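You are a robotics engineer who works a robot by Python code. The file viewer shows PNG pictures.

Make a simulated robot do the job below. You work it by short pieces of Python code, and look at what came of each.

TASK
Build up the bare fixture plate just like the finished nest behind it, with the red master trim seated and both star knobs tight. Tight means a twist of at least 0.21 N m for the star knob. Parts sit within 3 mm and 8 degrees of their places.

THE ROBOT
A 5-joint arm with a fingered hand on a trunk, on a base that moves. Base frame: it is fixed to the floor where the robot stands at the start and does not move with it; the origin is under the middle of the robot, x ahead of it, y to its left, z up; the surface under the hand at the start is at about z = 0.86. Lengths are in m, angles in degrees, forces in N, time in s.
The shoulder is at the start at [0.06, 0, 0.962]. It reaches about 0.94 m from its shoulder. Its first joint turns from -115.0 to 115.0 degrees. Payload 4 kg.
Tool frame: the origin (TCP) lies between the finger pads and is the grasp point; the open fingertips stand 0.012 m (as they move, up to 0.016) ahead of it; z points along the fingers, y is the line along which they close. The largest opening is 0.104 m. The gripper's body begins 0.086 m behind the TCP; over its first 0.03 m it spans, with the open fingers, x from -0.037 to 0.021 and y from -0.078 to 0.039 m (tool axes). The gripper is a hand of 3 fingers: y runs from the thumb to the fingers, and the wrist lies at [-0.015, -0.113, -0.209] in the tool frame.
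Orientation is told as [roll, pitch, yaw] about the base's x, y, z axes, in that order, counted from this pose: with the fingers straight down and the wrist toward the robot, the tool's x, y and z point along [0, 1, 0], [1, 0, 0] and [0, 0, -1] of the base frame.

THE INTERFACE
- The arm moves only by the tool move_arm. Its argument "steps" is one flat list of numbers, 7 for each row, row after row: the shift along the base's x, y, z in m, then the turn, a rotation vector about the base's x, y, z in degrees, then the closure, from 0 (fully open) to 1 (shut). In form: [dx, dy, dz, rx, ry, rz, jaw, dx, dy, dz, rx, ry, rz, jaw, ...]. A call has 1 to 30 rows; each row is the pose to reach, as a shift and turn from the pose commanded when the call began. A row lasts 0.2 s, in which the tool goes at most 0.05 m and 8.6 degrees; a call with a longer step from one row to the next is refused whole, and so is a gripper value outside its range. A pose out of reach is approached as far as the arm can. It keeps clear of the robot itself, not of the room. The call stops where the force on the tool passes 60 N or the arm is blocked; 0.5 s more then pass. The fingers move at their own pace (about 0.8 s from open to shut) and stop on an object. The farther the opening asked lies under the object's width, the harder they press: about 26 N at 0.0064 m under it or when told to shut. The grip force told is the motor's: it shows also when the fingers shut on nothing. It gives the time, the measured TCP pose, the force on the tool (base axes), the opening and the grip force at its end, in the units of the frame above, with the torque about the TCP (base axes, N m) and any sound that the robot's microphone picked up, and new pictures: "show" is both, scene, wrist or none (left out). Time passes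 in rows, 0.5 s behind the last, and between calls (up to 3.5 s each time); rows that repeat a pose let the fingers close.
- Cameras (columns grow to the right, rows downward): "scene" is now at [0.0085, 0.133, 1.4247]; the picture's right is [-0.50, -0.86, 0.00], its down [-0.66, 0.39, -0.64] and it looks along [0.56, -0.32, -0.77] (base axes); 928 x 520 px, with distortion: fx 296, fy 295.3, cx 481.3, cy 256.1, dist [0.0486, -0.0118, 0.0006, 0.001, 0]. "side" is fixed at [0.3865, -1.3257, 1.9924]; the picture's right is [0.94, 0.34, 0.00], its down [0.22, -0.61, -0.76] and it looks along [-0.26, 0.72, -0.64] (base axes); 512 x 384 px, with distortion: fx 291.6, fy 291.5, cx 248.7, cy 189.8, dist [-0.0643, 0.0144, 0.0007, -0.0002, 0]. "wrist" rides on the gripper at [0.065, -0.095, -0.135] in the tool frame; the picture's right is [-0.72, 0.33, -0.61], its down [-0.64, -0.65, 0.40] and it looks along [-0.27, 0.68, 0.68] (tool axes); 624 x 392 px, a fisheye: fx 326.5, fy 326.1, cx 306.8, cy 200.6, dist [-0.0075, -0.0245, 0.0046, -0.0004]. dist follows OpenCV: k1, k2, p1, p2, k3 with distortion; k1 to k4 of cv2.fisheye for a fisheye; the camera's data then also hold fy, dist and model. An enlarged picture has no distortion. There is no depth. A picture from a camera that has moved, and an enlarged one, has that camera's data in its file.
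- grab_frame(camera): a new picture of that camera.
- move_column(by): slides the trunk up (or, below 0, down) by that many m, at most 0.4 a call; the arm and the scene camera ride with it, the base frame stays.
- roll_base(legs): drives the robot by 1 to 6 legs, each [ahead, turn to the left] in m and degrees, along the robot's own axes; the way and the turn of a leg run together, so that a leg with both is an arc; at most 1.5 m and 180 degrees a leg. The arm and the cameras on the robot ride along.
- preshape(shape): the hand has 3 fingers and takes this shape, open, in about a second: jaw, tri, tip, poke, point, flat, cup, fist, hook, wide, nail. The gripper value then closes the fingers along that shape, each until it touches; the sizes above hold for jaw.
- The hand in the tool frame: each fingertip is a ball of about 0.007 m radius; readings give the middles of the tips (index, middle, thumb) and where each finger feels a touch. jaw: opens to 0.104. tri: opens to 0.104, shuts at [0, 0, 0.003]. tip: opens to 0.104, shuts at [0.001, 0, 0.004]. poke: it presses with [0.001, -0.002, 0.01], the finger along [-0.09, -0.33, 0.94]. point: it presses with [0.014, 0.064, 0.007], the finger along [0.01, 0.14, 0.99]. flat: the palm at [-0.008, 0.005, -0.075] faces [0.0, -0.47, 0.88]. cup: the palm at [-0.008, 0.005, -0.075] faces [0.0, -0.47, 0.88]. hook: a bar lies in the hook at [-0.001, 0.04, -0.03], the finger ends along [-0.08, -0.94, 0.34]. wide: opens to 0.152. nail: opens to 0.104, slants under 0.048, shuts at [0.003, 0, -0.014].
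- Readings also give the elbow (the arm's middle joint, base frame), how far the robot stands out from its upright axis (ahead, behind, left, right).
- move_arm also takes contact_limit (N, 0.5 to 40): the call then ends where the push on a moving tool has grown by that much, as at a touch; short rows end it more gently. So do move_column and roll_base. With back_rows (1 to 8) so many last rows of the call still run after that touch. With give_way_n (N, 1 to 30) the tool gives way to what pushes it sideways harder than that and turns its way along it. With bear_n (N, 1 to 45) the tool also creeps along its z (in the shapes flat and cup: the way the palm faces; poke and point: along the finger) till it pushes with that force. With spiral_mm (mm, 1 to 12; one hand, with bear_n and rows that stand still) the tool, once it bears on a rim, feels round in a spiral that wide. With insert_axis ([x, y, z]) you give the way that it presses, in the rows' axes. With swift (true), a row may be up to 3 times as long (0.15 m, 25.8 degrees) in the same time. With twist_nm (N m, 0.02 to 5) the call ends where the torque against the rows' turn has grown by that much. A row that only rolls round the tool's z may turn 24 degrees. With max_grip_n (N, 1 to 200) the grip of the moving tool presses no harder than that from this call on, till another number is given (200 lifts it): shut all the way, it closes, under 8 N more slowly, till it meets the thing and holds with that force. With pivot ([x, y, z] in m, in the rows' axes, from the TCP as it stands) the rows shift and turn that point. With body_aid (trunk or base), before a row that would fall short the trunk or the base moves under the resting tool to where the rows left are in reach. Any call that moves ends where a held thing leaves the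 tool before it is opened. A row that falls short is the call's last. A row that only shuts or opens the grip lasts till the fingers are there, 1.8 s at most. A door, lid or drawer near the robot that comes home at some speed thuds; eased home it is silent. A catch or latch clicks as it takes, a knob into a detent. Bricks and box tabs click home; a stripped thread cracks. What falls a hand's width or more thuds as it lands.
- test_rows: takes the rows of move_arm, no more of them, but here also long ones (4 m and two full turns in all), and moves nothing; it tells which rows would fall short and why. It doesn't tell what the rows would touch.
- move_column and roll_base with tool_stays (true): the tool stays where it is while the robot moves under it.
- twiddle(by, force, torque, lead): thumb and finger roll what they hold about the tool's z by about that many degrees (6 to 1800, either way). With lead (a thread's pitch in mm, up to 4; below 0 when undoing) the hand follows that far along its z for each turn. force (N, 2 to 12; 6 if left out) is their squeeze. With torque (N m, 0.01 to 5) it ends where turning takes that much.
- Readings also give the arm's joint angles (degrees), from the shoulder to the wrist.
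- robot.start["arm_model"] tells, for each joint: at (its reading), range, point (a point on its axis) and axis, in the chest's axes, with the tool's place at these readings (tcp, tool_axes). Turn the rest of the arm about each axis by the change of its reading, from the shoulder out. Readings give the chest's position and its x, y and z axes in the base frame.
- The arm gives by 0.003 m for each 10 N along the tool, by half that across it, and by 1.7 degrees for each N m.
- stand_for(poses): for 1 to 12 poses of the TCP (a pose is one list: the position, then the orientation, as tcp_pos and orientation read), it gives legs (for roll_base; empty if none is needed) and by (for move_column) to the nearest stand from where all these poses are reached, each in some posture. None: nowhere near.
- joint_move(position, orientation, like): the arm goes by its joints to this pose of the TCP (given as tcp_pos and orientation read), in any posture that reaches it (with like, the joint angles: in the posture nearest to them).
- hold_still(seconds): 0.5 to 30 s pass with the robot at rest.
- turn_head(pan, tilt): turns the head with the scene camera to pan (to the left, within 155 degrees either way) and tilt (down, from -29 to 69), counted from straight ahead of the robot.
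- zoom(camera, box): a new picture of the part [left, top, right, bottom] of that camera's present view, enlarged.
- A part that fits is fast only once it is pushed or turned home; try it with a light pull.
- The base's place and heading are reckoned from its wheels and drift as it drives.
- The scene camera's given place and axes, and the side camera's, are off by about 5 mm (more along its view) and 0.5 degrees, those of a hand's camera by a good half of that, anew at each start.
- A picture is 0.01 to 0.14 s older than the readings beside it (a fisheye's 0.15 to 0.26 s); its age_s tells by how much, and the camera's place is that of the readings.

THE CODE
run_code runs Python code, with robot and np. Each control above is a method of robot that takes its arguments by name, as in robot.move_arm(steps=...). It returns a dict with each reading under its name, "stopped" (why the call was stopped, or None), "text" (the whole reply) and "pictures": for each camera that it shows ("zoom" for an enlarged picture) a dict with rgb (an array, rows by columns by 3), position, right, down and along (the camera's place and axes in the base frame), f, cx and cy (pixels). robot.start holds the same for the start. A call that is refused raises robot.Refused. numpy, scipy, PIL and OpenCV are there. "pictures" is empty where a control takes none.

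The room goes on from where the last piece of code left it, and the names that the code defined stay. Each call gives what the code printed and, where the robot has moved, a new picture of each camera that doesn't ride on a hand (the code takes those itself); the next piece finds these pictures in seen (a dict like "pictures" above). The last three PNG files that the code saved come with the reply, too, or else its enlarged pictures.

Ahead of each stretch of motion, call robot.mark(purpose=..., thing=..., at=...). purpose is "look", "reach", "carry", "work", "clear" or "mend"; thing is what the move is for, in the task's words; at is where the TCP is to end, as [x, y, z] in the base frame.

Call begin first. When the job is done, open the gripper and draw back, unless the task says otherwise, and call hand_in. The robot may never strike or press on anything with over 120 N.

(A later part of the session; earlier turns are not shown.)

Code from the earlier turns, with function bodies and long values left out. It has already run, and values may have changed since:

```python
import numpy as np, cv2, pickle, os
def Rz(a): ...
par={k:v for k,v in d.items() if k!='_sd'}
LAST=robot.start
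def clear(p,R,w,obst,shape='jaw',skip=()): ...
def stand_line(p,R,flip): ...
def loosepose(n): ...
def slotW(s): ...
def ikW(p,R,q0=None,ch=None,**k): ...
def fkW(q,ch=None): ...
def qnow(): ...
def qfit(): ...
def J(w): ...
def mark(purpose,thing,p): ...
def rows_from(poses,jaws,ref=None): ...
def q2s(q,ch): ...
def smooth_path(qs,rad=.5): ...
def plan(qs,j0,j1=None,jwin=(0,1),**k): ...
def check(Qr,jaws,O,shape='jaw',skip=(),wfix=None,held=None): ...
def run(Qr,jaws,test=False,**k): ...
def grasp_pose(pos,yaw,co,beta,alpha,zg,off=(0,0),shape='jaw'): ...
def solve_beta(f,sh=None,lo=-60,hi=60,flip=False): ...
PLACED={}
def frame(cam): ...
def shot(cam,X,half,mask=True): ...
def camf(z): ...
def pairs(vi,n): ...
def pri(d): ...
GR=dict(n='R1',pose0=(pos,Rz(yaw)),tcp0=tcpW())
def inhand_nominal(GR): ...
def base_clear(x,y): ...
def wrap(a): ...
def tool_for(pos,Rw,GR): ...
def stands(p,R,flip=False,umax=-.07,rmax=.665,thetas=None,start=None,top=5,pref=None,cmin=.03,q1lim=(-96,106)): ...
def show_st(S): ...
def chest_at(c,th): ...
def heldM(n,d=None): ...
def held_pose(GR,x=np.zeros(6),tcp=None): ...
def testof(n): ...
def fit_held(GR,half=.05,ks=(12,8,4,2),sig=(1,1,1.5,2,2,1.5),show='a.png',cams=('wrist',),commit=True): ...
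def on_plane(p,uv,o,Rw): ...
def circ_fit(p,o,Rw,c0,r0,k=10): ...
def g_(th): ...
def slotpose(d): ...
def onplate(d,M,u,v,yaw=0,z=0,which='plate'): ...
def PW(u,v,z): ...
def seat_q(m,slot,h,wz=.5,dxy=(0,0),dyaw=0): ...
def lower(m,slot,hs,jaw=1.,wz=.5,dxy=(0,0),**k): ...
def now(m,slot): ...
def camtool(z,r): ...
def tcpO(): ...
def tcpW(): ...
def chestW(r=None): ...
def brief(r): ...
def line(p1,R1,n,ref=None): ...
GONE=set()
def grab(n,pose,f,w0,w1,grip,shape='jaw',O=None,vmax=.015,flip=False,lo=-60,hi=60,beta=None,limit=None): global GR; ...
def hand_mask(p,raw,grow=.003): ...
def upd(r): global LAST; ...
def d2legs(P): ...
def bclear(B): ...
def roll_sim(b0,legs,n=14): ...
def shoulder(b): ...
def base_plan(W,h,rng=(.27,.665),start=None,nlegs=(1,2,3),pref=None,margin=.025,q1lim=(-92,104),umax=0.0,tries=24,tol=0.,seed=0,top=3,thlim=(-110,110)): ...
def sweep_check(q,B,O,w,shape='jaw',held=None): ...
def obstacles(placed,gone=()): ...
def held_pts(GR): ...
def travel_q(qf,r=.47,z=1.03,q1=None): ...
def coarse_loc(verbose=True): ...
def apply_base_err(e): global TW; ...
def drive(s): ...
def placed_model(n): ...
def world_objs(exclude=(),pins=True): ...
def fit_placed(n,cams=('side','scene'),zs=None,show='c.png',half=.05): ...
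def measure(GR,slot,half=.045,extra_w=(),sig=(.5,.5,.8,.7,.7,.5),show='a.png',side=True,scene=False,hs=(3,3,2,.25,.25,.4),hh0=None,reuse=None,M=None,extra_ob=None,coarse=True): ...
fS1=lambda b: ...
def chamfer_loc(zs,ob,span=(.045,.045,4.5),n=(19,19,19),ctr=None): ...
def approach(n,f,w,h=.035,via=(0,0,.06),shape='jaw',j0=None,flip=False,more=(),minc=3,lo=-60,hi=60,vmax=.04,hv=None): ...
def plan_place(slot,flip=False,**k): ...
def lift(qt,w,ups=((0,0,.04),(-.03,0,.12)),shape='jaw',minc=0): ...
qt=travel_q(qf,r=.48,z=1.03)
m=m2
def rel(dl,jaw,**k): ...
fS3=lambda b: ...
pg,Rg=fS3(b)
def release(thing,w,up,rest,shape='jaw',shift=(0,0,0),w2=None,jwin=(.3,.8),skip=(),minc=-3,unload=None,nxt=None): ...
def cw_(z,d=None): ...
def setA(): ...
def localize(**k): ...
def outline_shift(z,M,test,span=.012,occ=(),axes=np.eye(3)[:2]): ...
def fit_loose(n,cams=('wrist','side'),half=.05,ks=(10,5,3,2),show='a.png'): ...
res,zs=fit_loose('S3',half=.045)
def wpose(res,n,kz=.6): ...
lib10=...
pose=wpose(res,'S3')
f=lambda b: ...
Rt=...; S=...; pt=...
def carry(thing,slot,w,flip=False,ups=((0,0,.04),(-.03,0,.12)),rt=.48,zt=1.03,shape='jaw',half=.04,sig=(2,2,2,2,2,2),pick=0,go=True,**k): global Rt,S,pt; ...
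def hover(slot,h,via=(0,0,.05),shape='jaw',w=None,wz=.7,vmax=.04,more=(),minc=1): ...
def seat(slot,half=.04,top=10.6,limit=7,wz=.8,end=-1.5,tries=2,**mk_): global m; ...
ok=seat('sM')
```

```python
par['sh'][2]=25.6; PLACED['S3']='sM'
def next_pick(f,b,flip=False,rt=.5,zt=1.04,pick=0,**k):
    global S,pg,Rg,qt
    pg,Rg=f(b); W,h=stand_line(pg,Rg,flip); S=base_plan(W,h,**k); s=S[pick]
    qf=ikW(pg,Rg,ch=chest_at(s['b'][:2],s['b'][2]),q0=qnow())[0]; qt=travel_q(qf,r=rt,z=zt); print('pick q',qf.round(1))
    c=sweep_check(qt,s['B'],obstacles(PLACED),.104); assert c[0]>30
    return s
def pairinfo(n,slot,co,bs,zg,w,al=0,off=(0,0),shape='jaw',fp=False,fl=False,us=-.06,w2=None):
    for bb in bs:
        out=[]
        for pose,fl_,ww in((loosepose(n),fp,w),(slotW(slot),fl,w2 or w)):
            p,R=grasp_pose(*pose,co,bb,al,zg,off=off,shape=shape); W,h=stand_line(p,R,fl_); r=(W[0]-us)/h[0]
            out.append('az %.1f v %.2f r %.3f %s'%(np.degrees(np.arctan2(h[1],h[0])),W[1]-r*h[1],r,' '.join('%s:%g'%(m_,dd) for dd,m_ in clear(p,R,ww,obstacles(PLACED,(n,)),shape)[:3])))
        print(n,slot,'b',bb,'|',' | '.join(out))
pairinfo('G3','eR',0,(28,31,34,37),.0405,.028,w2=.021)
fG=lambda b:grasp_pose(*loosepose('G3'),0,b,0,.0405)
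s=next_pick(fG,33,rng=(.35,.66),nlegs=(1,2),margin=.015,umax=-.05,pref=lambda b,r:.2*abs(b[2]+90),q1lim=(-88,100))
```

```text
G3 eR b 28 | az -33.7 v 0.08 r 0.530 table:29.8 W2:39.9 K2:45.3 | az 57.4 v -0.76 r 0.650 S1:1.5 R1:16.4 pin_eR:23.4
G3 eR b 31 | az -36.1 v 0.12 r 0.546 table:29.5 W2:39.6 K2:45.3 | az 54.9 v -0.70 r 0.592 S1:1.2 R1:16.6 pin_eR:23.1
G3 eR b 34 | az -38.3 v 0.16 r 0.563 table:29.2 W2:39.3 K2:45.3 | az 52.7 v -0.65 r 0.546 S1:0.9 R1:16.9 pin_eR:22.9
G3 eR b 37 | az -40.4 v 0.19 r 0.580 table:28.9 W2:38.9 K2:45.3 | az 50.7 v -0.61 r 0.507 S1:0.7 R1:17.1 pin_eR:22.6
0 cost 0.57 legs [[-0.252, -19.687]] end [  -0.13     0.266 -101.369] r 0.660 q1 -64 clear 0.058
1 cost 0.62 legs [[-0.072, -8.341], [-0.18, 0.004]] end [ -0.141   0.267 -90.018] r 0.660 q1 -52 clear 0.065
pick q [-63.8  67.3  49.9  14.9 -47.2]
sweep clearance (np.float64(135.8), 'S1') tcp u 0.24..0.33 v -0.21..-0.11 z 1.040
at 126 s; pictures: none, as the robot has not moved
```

```python
def approach(n,f,w,h=.035,via=(0,0,.06),shape='jaw',j0=None,flip=False,more=(),minc=3,lo=-60,hi=60,vmax=.04,hv=None,thing=None):
    b=solve_beta(f,flip=flip,lo=lo,hi=hi); pg,Rg=f(b); hv=np.array([0,0,h]) if hv is None else np.array(hv)
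    qh,e,rr=ikW(pg+hv,Rg,q0=qnow()); qa=ikW(pg+hv+np.array(via),Rg,q0=qnow())[0]; qg,eg,_=ikW(pg,Rg,q0=qnow())
    j0=J(LAST['gripper_width']) if j0 is None else j0
    Qr,js=plan([*more,qa,qh],j0,J(w),jwin=(0,.6),vmax=vmax); c,lim=check(Qr,js,obstacles(PLACED,GONE),shape); print('beta %.1f'%b,'q',qg.round(1),'at grasp',clear(pg,Rg,w,obstacles(PLACED,GONE|{n}),shape))
    assert c>minc and not lim and max(e,eg)<1e-3 and 8<qg[2]<146
    if thing: mark('reach',thing,pg)
    Qr=np.vstack([Qr,qh,qh]); js=np.r_[js,js[-1],js[-1]]
    r=run(Qr,js); return r
s=next_pick(fG,32,rng=(.35,.65),nlegs=(1,),margin=.015,umax=-.05,pref=lambda b,r:.2*abs(b[2]+90),q1lim=(-88,100))
r=release('middle support block',.044,[0,0,.05],[qt],skip=('S3',),w2=.03,jwin=(.5,1))
fit_placed('S3')
mark('reach','tall guide block for the right end',pg)
r=drive(s); zs=localize()
r=approach('G3',fG,.032,h=.03)
res,zs=fit_loose('G3',half=.045)
```

```text
0 cost 0.59 legs [[-0.236, -22.779]] end [  -0.124    0.249 -104.461] r 0.650 q1 -68 clear 0.055
pick q [-67.6  64.7  54.7  13.2 -46.1]
sweep clearance (np.float64(121.3), 'studR') tcp u 0.25..0.35 v -0.18..-0.12 z 1.040
rows 9 min clearance (np.float64(14.9), 'studR', 2)  q end [-67.6   6.5 129.   -2.9 -46.1]
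t 129.4 W [ 352.9 -179.  1043.6] ori [-32.1   0.   21.2] F(W) [ 0.2  0.7 -0.6] M [-0.01, -0.02, -0.04] w 0.0303 g 0.0 q [-67.7   6.  129.1  -2.6 -46.3] chest z 1.1194 stopped None
    fingertips: [[0.0061, 0.0219, 0.003], [-0.0108, 0.0231, 0.0025], [0.0, -0.0231, 0.0026]]
S3 in sM du,dv,dyaw,dz [-0.29  0.46 -0.35  0.37] sd [0.09 0.04 0.11 0.21] {'side': (27, 0.17), 'scene': (139, 0.19)}
t 131.2 stopped None planned [  -0.124    0.249 -104.461] odo [  -0.125    0.249 -104.579]
base [  -0.125    0.252 -103.992] odometry error [0.5  2.93 0.59] chamfer 0.25 n 2711 med 0.26
rows 12 min clearance (np.float64(17.7), 'G3', 11)  q end [-67.3  62.4  54.1  16.1 -46.3]
beta 32.2 q [-67.3  65.2  53.8  13.6 -46.3] at grasp [(np.float64(29.4), 'table'), (np.float64(37.9), 'W2'), (np.float64(44.2), 'K2'), (np.float64(45.0), 'bar')]
t 134.2 W [ 492.  -301.3  932.8] ori [-32.4   0.2  -1.6] F(W) [-0.4  0.1 -0.7] M [0.01, 0.01, 0.04] w 0.0313 g 0.1 q [-67.2  62.3  54.5  15.8 -46.5] chest z 1.1202 stopped None
    fingertips: [[0.0062, 0.0223, 0.0041], [-0.0111, 0.0224, 0.0041], [-0.0006, -0.0232, 0.0035]]
wrist [ 490.52 -304.74   -1.96   -0.93] delta [-1.06 -1.71 -0.2 ] {(0, 'G3'): (292, 0.24)}
side [ 491.96 -302.86   -1.75    0.  ] delta [0.38 0.16 0.01] {(0, 'G3'): (55, 0.07)}
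at 134 s; pictures: scene, side, c.png, b.png, a.png
```

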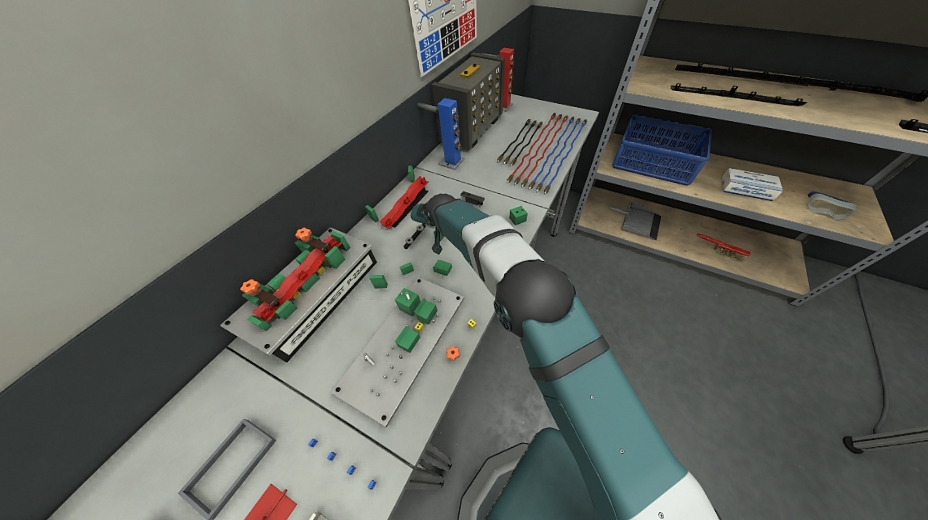

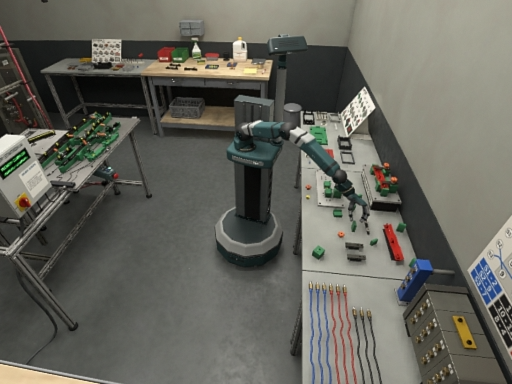

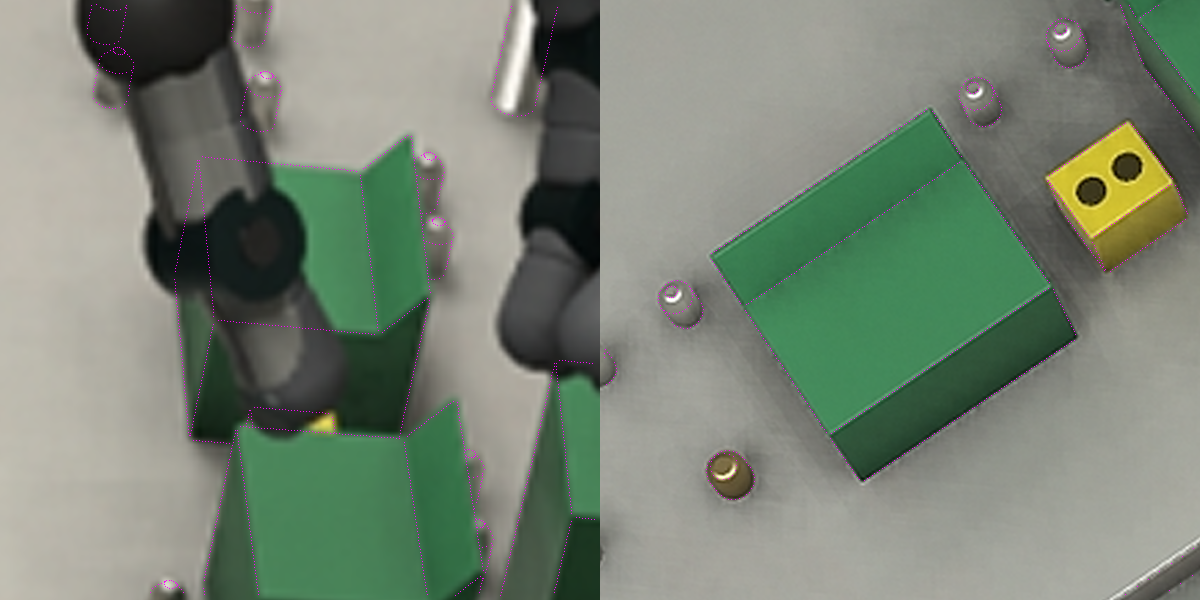

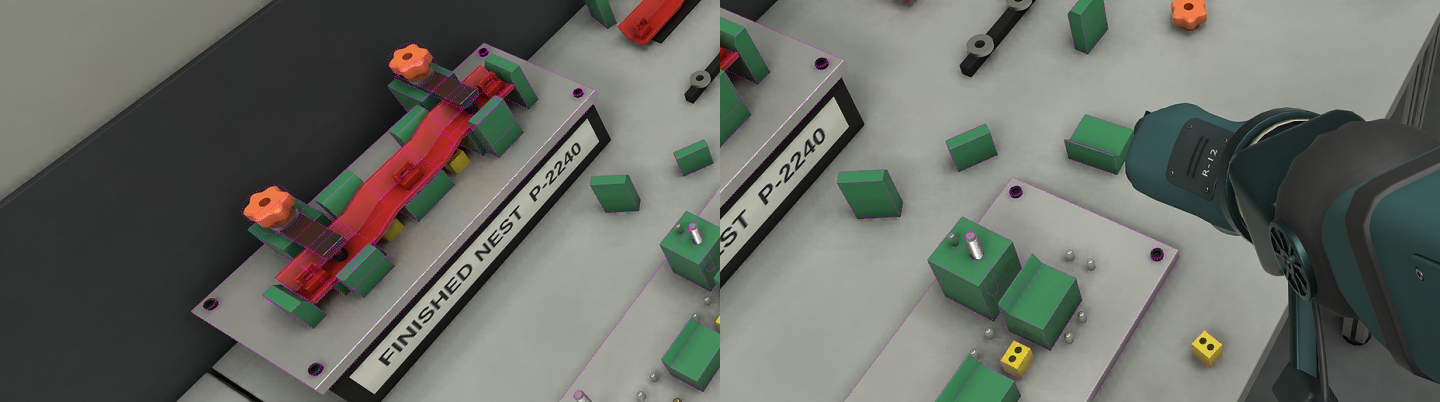

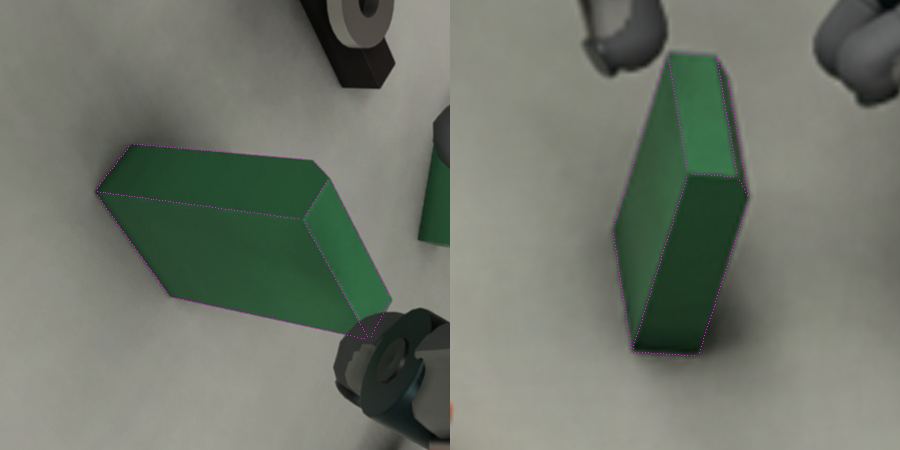

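```python
pose=wpose(res,'G3'); f=lambda b:grasp_pose(*pose,0,b,0,.0405,off=(.0005,0))
r=grab('G3',pose,f,.032,.024,16)
carry('tall guide block for the right end','eR',.014,ups=((0,0,.04),(-.02,.01,.11)),zt=1.04,rng=(.4,.655),pref=lambda b,r:.2*abs(b[2]+90),nlegs=(2,3),margin=.015,umax=-.02,top=2,q1lim=(-88,100))
```

```text
beta 32.1 q [-67.1  65.4  53.5  13.7 -46.1] [ 0. -0.  0.]
t 136.6 W [ 489.8 -300.   904.6] ori [-32.1  -0.3  -2.2] F(W) [-0.9 -0.4  0.3] M [-0.02, 0.0, 0.01] w 0.0105 g 15.8 q [-67.2  64.4  55.4  12.6 -45.9] chest z 1.1202 stopped None
    fingertips: [[0.0067, 0.0111, 0.0047], [-0.0103, 0.0112, 0.0027], [0.0009, -0.0121, 0.0023]] | touch: [[0.006, 0.0073, 0.004], [-0.0101, 0.007, 0.0044], [0.0014, -0.0073, 0.0025]]
err [-1.31  2.06  1.32] [-0.09 -0.31 -0.24]
0 cost 2.00 legs [[0.677, 18.745], [0.213, 51.492]] end [ -0.078  -0.598 -34.016] r 0.515 q1 -88 clear 0.030
1 cost 2.10 legs [[0.532, 13.229], [0.257, 25.962], [0.1, 31.046]] end [ -0.078  -0.598 -34.016] r 0.515 q1 -88 clear 0.030
final q [-88.   42.1  97.3  -7.1 -46. ]
sweep clearance (np.float64(87.5), 'held-R2') tcp u 0.27..0.31 v -0.47..0.01 z 1.040
rows 14 min clearance (np.float64(37.7), 'held-studR', 8)  q end [-88.    3.6 133.   -4.3 -46. ]
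t 140.0 W [ 318.6   44.1 1040. ] ori [-31.9  -0.3  18.6] F(W) [-0.   0.6 -0.8] M [0.0, 0.01, 0.02] w 0.0096 g 15.6 q [-87.9   3.8 132.8  -4.1 -45.8] chest z 1.1202 stopped None
    fingertips: [[0.0067, 0.0111, 0.0047], [-0.0097, 0.0113, 0.0043], [0.0004, -0.012, 0.0039]] | touch: [[0.0057, 0.0069, 0.0041], [-0.0095, 0.0073, 0.0056], [0.0004, -0.0067, 0.0036]]
in-hand change [ 0.46 -1.13 -1.34  2.26  1.24  0.63] [0.04 0.08 0.11 0.06 0.06 0.05] {(0, 'G3'): (266, 0.18)}
0 cost 2.06 legs [[0.711, 18.557], [0.216, 53.279]] end [ -0.079  -0.632 -32.416] r 0.536 q1 -88 clear 0.031
t 146.6 stopped None planned [ -0.079  -0.632 -32.416] odo [ -0.071  -0.621 -30.436]
    ['touch: [[0.0068, 0.0072, 0.0038], [-0.0102, 0.0074, 0.005], [0.0004, -0.0073, 0.0025]]']
base [ -0.068  -0.626 -31.734] odometry error [ 2.42 -5.48 -1.3 ] chamfer 0.57 n 2563 med 0.3
at slot q [-88.   44.   94.7  -8.4 -45.9] pos err 0.0 rot [0.13 0.19 0.23]
at 147 s; pictures: scene, side, a.png, b.png
```

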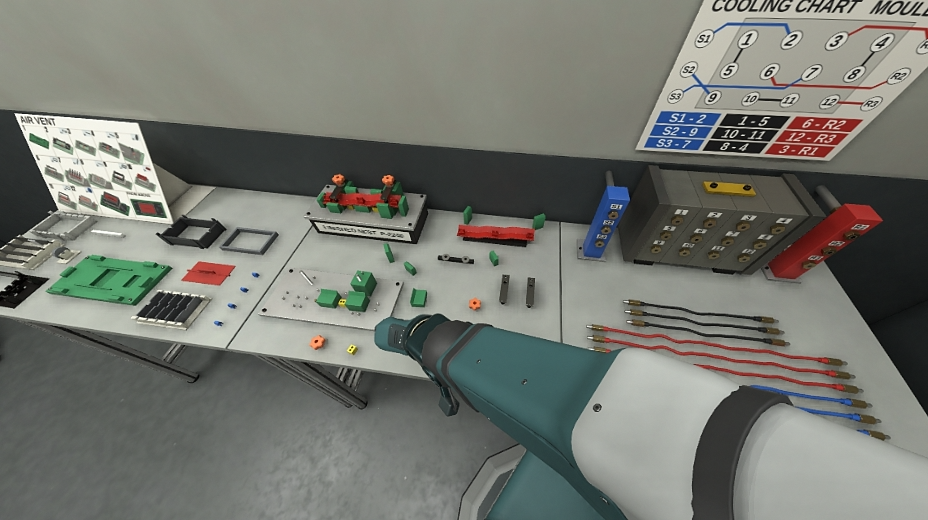

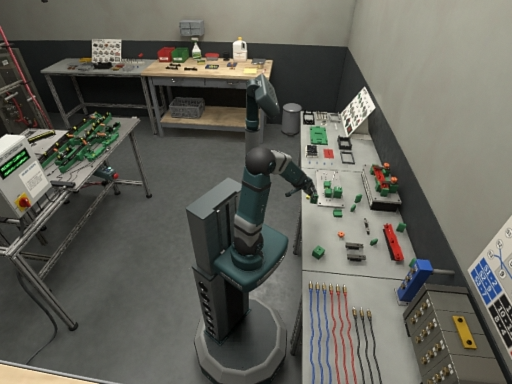

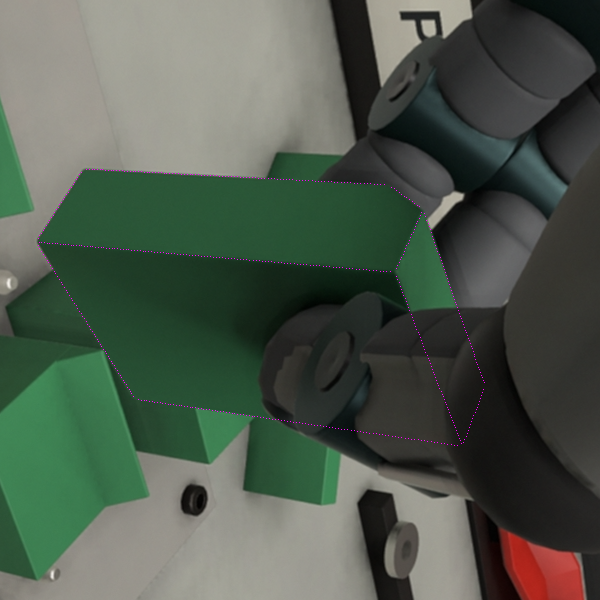

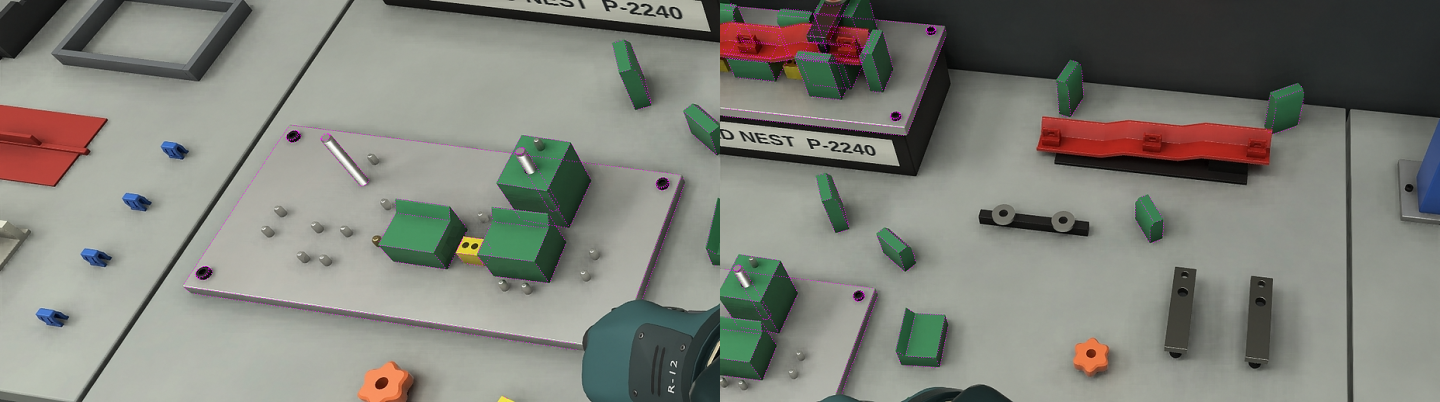

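```python
r=hover('eR',.016,via=(-.005,-.01,.05),w=.014)
ok=seat('eR'); print(ok)
```

```text
residual rot [0.08 0.12 0.31]
rows 9 min clearance (np.float64(9.1), 'held-pin_eR', 8)  q end [-88.   42.1  94.8  -6.7 -46. ]
t 149.7 W [ 375.5 -101.6  934.5] ori [-33.1  -2.1  90.9] F(W) [ 0.  -0.3 -0.7] M [0.0, -0.01, -0.02] w 0.0095 g 16.2 q [-88.   42.   95.   -6.6 -45.7] chest z 1.1188 stopped None
    fingertips: [[0.0067, 0.0111, 0.0047], [-0.0097, 0.0113, 0.0043], [0.0004, -0.012, 0.0039]] | touch: [[0.0055, 0.0071, 0.0039], [-0.0092, 0.0071, 0.0057], [0.002, -0.0073, 0.0031]]
x [-0.14 -0.06 -0.12  0.13  0.47  0.3 ] hh [ 1.03  2.83 -0.58 -0.31  0.31  0.12] side [-0.16 -0.14] {'wrist': (5520, 0.78), 'wrist*': (740, 0.29), 'side': (883, 0.25), 'side*': (46, 0.6)}
OFFSET from seat mm [ 0.04  2.13 17.51] rot [-0.02  1.12 -0.09]
residual rot [0.15 0.22 0.43] q [-88.   43.7  95.9 -10.  -46.5]
t 151.8 W [ 374.6 -102.9  916. ] ori [-34.   -2.1  91.5] F(W) [-3.1 -0.1  3.5] M [-0.02, 0.01, -0.01] w 0.0095 g 16.0 q [-88.   43.9  95.7  -9.9 -46.6] chest z 1.1189 stopped None
    fingertips: [[0.0067, 0.0111, 0.0047], [-0.0097, 0.0113, 0.0043], [0.0004, -0.012, 0.0039]] | touch: [[0.0061, 0.0069, 0.0037], [-0.0097, 0.0066, 0.004], [0.001, -0.0068, 0.0024]]
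by readings: offset [-0.17  0.88 -0.87] rot [-0.01  0.2   0.5 ]
x [-0.1   0.15 -0.05  0.49  1.54  0.  ] hh [ 2.07  2.02  1.19 -0.13  0.18  0.05] side [-0.06 -0.04] {'wrist': (4020, 0.71), 'wrist*': (738, 0.3), 'side': (855, 0.31), 'side*': (50, 0.27)}
OFFSET from seat mm [-0.14  0.01  0.94] rot [-0.26  1.61  0.21]
True
at 152 s; pictures: scene, side, a.png
```

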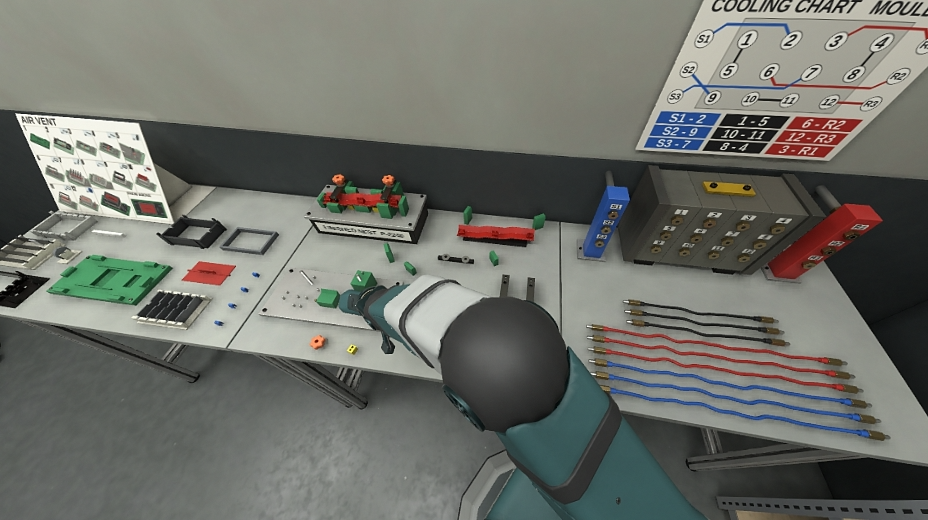

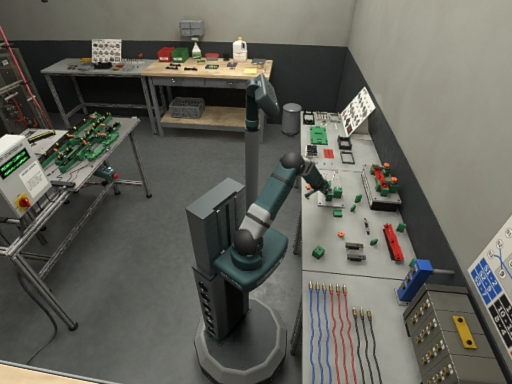

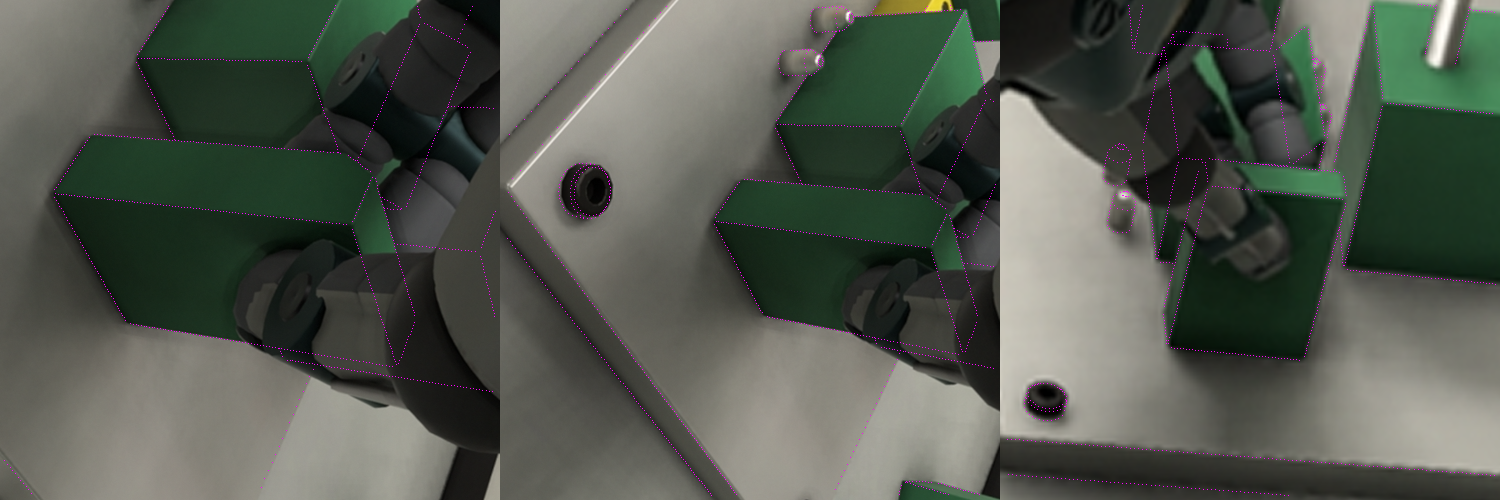

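```python
PLACED['G3']='eR'
pairinfo('S2','sL',-90,(-24,-27,-30),.0128,.056,off=(-.004,0),us=-.04,w2=.049)
fS2=lambda b:grasp_pose(*loosepose('S2'),-90,b,0,.0128,off=(-.004,0))
s=next_pick(fS2,-27,rng=(.35,.6),nlegs=(1,2),margin=.015,umax=-.05,pref=lambda b,r:.3*abs(b[2]+90),q1lim=(-88,100))
r=release('right end stop',.021,[0,0,.04],[qt],skip=('G3',),w2=.056,jwin=(.5,1),unload=1.5)
fit_placed('G3')
mark('reach','low support block',pg)
r=drive(s); zs=localize(show=None)
r=approach('S2',fS2,.060,h=.028)
res,zs=fit_loose('S2',half=.045)
```

```text
S2 sL b -24 | az 32.5 v -0.54 r 0.423 table:1.3 G2:42.4 plate:46.4 | az -62.4 v 0.83 r 0.690 plate:1.3 pin_yL:2.1 pin_eL:7
S2 sL b -27 | az 35.3 v -0.58 r 0.438 table:0.8 G2:43.2 plate:46.6 | az -59.7 v 0.75 r 0.614 plate:0.8 pin_yL:1.9 pin_eL:6.9
S2 sL b -30 | az 37.8 v -0.61 r 0.453 table:0.4 G2:43.9 plate:46.8 | az -57.2 v 0.69 r 0.555 plate:0.4 pin_yL:1.7 pin_eL:6.9
0 cost 0.41 legs [[-0.086, -1.001]] end [ -0.141  -0.58  -32.971] r 0.500 q1 -68 clear 0.026
1 cost 0.53 legs [[-0.041, -0.759], [-0.045, -0.696]] end [ -0.141  -0.58  -33.425] r 0.500 q1 -69 clear 0.023
pick q [-68.2  45.8  99.8 -10.3  40.3]
sweep clearance (np.float64(141.6), 'K2') tcp u 0.30..0.36 v -0.33..-0.30 z 1.040
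rows 16 min clearance (np.float64(32.1), 'S1', 0)  q end [-68.2   6.4 130.3  -1.3  40.3]
t 156.5 W [ 364.4 -335.6 1039.7] ori [26.9 -0.2  5.3] F(W) [-0.2  0.6 -0.9] M [0.01, -0.03, -0.01] w 0.0543 g 0.0 q [-68.1   6.4 130.5  -1.7  40. ] chest z 1.1188 stopped None
    fingertips: [[0.0058, 0.0344, 0.0034], [-0.0114, 0.0354, 0.0042], [-0.0001, -0.0348, 0.0026]]
G3 in eR du,dv,dyaw,dz [-0.16 -0.36  0.14  1.19] sd [0.41 0.43 0.14 0.86] {'scene': (125, 0.18)}
t 157.8 stopped None planned [ -0.141  -0.58  -32.971] odo [ -0.144  -0.578 -32.994]
base [ -0.144  -0.578 -32.774] odometry error [0.07 0.27 0.22] chamfer 0.57 n 2819 med 0.3
rows 9 min clearance (np.float64(16.3), 'S2', 8)  q end [-68.   42.5 100.2  -7.2  39.9]
beta -26.7 q [-68.   46.   99.5 -10.   39.9] at grasp [(np.float64(0.9), 'table'), (np.float64(41.9), 'G2'), (np.float64(46.4), 'plate'), (np.float64(76.3), 'W1')]
t 160.2 W [ 424.4 -205.3  905.3] ori [26.7  0.1  4.4] F(W) [ 0.1  1.2 -0.9] M [0.01, 0.03, -0.01] w 0.0589 g 0.0 q [-68.2  42.6  99.7  -6.7  40. ] chest z 1.1209 stopped None
    mean force: [0.12, 0.0, 0.15] | fingertips: [[0.0062, 0.0366, 0.0047], [-0.012, 0.0351, 0.004], [-0.0003, -0.0382, 0.0032]]
wrist [ 421.76 -205.71   93.9    -0.27] delta [-0.63 -2.81 -0.28] {(0, 'S2'): (167, 0.11)}
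side [ 422.66 -202.58   94.18    0.  ] delta [0.27 0.32 0.  ] {(0, 'S2'): (54, 0.11)}
at 160 s; pictures: scene, side, c.png, a.png
```

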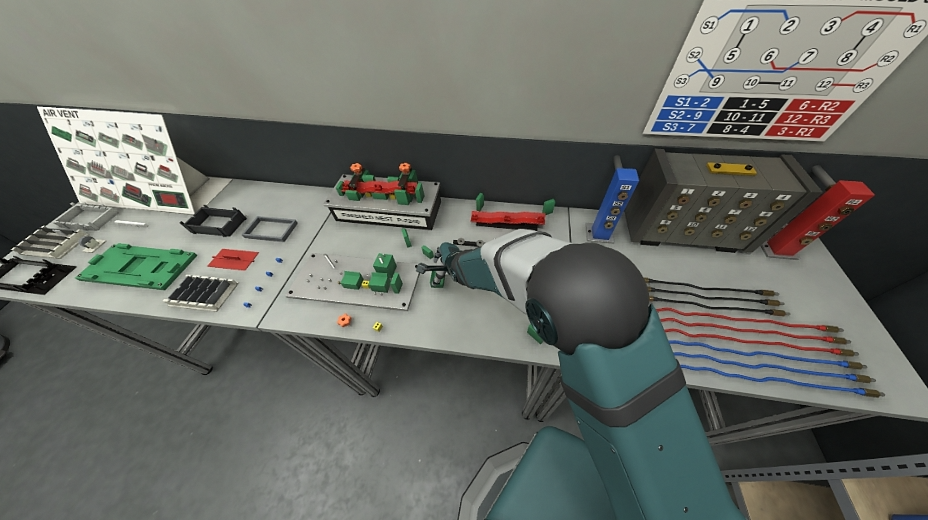

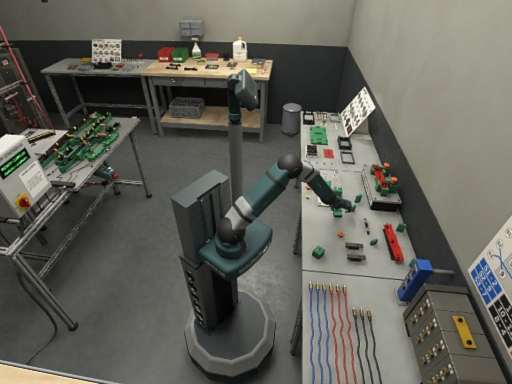

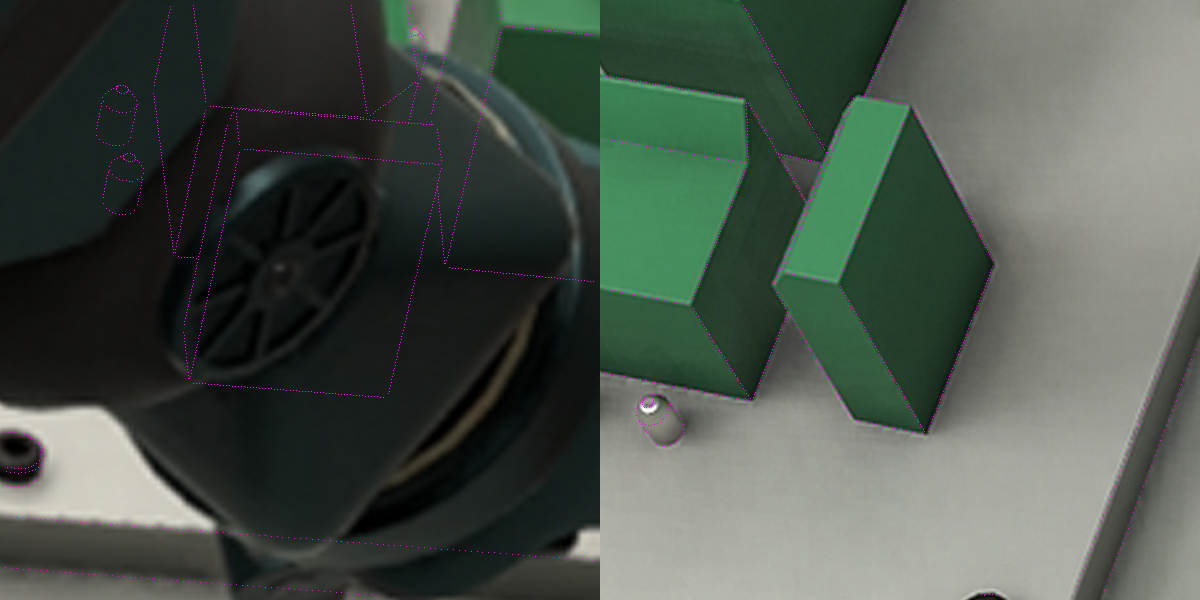

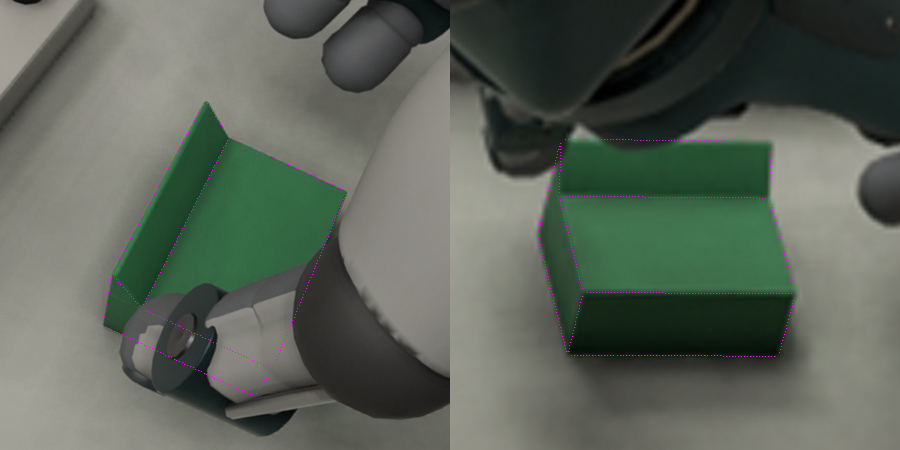

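```python
import inspect,time
res,zs=fit_loose('S2')
```

```text
wrist [ 421.82 -205.66   93.9    -0.36] delta [-0.57 -2.76 -0.29] {(0, 'S2'): (148, 0.11)}
side [ 422.32 -202.88   94.11    0.  ] delta [-0.07  0.01 -0.07] {(0, 'S2'): (54, 0.08)}
at 160 s; pictures: a.png
```

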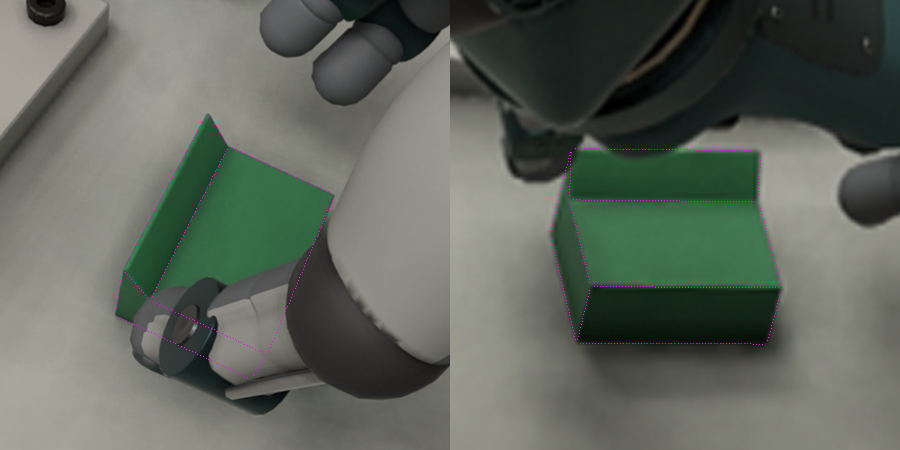

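```python
pose=wpose(res,'S2'); f=lambda b:grasp_pose(*pose,-90,b,0,.0128,off=(-.004,0))
r=grab('S2',pose,f,.060,.054,18)
print(r['text'])
```

```text
beta -27.0 q [-68.   45.8 100.4 -10.9  40.3] [-0. -0. -0.]
t 162.8 W [ 422.1 -211.4  878.5] ori [27.1  0.1  3.7] F(W) [ 0.1  0.7 -0.2] M [-0.01, -0.01, -0.03] w 0.0384 g 18.3 q [-68.   45.5 100.4 -10.5  40.4] chest z 1.1209 stopped None
    fingertips: [[0.006, 0.0264, 0.0038], [-0.0105, 0.0258, 0.0037], [0.0002, -0.028, 0.0033]] | touch: [[0.0058, 0.0217, 0.0042], [-0.0115, 0.0218, 0.0035], [0.0005, -0.0235, 0.003]]
err [-0.05 -1.01  1.47] [ 0.08  0.12 -0.17]
time_s: 162.8
tcp_pos: [0.4274, -0.0869, 0.8787]
orientation: [27.1, 0.1, 19.4]
wrist_force: [-0.1, 0.7, -0.2]
ft_torque: [-0.01, -0.01, -0.03]
gripper_width: 0.0384
grasp_force: 18.3
shape: jaw
fingertips: [[0.006, 0.0264, 0.0038], [-0.0105, 0.0258, 0.0037], [0.0002, -0.028, 0.0033]]
touch: [[0.0058, 0.0217, 0.0042], [-0.0115, 0.0218, 0.0035], [0.0005, -0.0235, 0.003]]
joint angles: [-68.0, 45.5, 0.0, 100.4, 0.0, -10.5, 40.4]
elbow: [0.2096, -0.4046, 1.331]
joints allow a turn about the tool's z of: [0.0, 0.0]
trunk travel left (down, up): [-0.633, 0.357]
robot x, y, heading: [-0.0159, -0.593, -17.4]
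stands out: [0.342, 0.286, 0.651, 0.326]
chest position: [-0.015, -0.5948, 1.1209]
chest axes: [[0.9544, -0.2985, 0.0], [0.2985, 0.9544, -0.0003], [0.0001, 0.0003, 1.0]]
head pan, tilt: [40.1, 52.1]
at 163 s; pictures: scene, side
```

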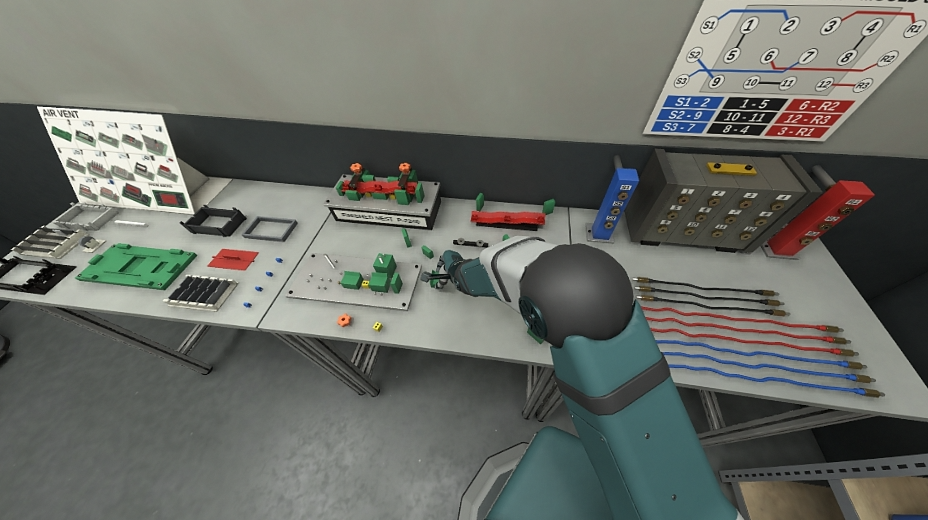

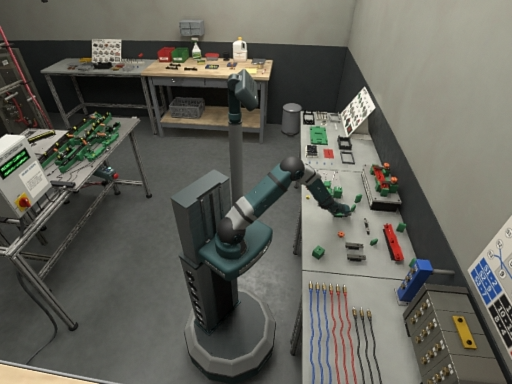

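```python
carry('low support block','sL',.044,rng=(.4,.655),pref=lambda b,r:.3*abs(b[2]+90),nlegs=(2,3),margin=.015,umax=-.0,q1lim=(-88,100))
```

```text
0 cost 2.67 legs [[-0.325, -69.959], [-1.091, -1.098]] end [   0.       0.765 -104.114] r 0.563 q1 -44 clear 0.033
1 cost 2.75 legs [[-0.115, -41.424], [-0.382, -29.147], [-0.901, -0.298]] end [   0.       0.765 -103.927] r 0.562 q1 -44 clear 0.033
2 cost 2.79 legs [[-0.271, -66.96], [-0.888, -4.325], [-0.245, 2.043]] end [  -0.       0.763 -102.299] r 0.559 q1 -43 clear 0.033
final q [-44.4  51.9  84.3  -0.8  40.4]
sweep clearance (np.float64(101.3), 'held-leftstuff') tcp u 0.01..0.36 v -0.74..0.31 z 1.030
rows 12 min clearance (np.float64(35.9), 'table', 0)  q end [-44.4   5.1 134.5  -4.2  40.4]
t 165.8 W [ 372.3 -485.  1031. ] ori [ 27.   -0.4 -19.5] F(W) [0.5 0.4 0.2] M [0.0, 0.0, -0.02] w 0.0382 g 18.3 q [-44.3   5.  134.5  -4.4  40. ] chest z 1.1209 stopped None
    fingertips: [[0.006, 0.0264, 0.0038], [-0.0105, 0.0258, 0.0037], [0.0, -0.027, 0.0033]] | touch: [[0.0066, 0.0208, 0.0041], [-0.0111, 0.0226, 0.0037], [-0.0005, -0.0232, 0.0031]]
in-hand change [-0.29 -0.33 -0.95  0.13 -0.68  0.07] [0.03 0.05 0.08 0.09 0.07 0.04] {(0, 'S2'): (234, 0.1)}
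0 cost 2.66 legs [[-0.331, -69.952], [-1.076, -1.711]] end [   0.       0.754 -104.721] r 0.553 q1 -46 clear 0.033
t 174.6 stopped None planned [   0.       0.754 -104.721] odo [   0.015    0.74  -104.905]
    ['touch: [[0.0049, 0.0217, 0.0038], [-0.0105, 0.0224, 0.0036], [-0.0001, -0.022, 0.0034]]', 'cut short: leg 1']
base [  -0.004    0.76  -104.448] odometry error [-19.09  20.43   0.46] chamfer 0.52 n 2897 med 0.34
at slot q [-45.6  51.7  85.   -1.8  41.2] pos err 0.0 rot [ 0.01 -0.01  0.02]
at 175 s; pictures: scene, side, a.png, b.png
```

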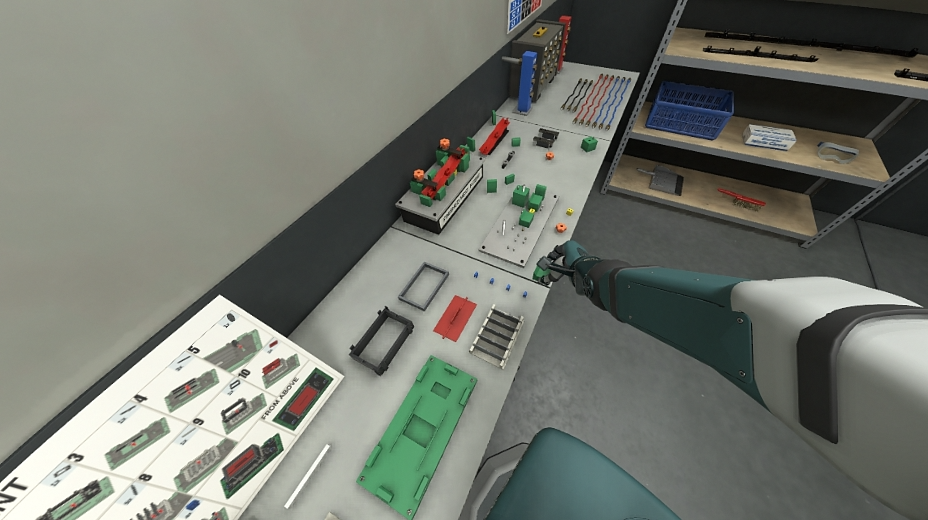

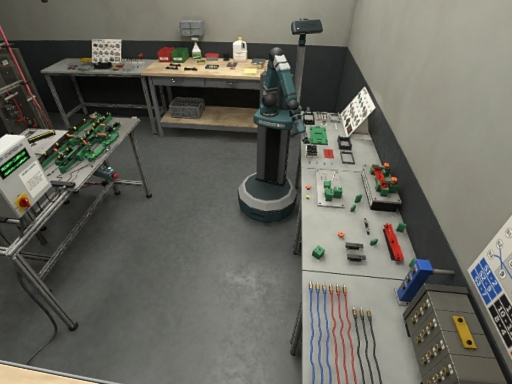

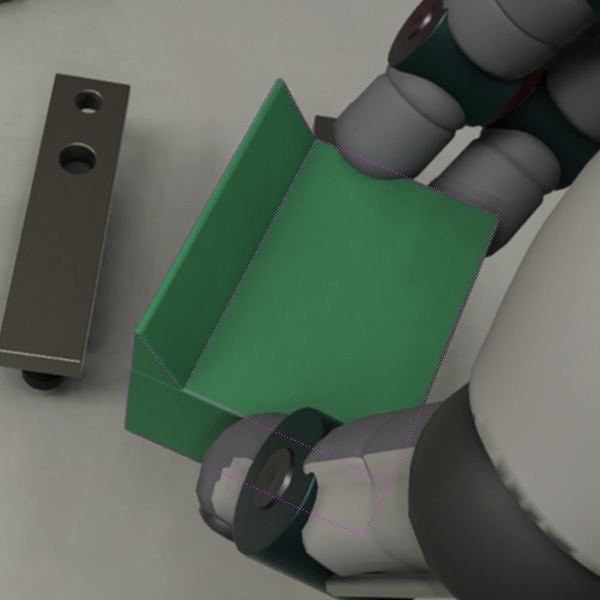

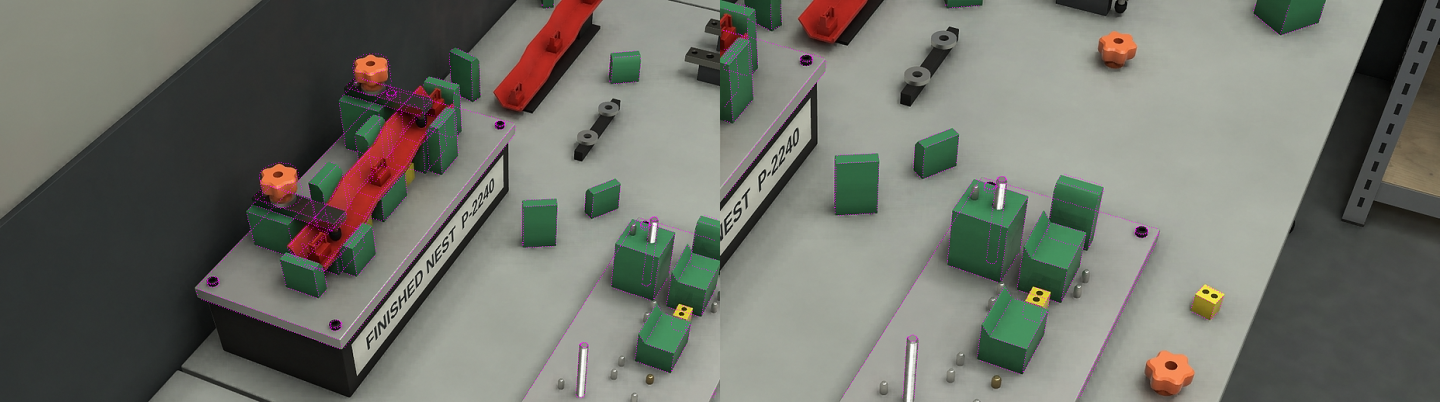

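```python
fit_placed('G3',show=None)
r=hover('sL',.016,w=.044)
m=measure(GR,'sL',half=.04,sig=(.3,.3,.4,.3,.3,.3))
```

```text
G3 in eR du,dv,dyaw,dz [0.32 0.1  0.08 0.11] sd [0.04 0.09 0.29 0.08] {'side': (52, 0.07), 'scene': (78, 0.13)}
residual rot [ 0.01 -0.01  0.02]
rows 10 min clearance (np.float64(11.6), 'held-pin_bL', 9)  q end [-45.6  49.9  85.3  -0.3  41.2]
t 177.1 W [376.7 106.9 905.6] ori [ 28.   -0.1 -90.9] F(W) [ 0.7  0.1 -0.8] M [0.0, 0.0, 0.0] w 0.0383 g 18.1 q [-45.6  49.7  85.9  -0.8  41.3] chest z 1.1198 stopped None
    fingertips: [[0.0058, 0.025, 0.0042], [-0.0105, 0.0258, 0.0037], [0.0, -0.027, 0.0033]] | touch: [[0.0055, 0.0224, 0.0041], [-0.0118, 0.0218, 0.0037], [0.0003, -0.022, 0.0036]]
x [ 0.17  0.22 -0.13  0.03 -0.   -0.1 ] hh [2.61 1.16 1.02 0.14 0.09 0.3 ] side [-0.09 -0.25] {'wrist': (2687, 0.61), 'wrist*': (421, 0.22), 'side': (900, 0.27), 'side*': (25, 0.1)}
OFFSET from seat mm [ 2.5   1.47 16.61] rot [ 0.04 -0.12  0.44]
at 177 s; pictures: scene, side, a.png
```

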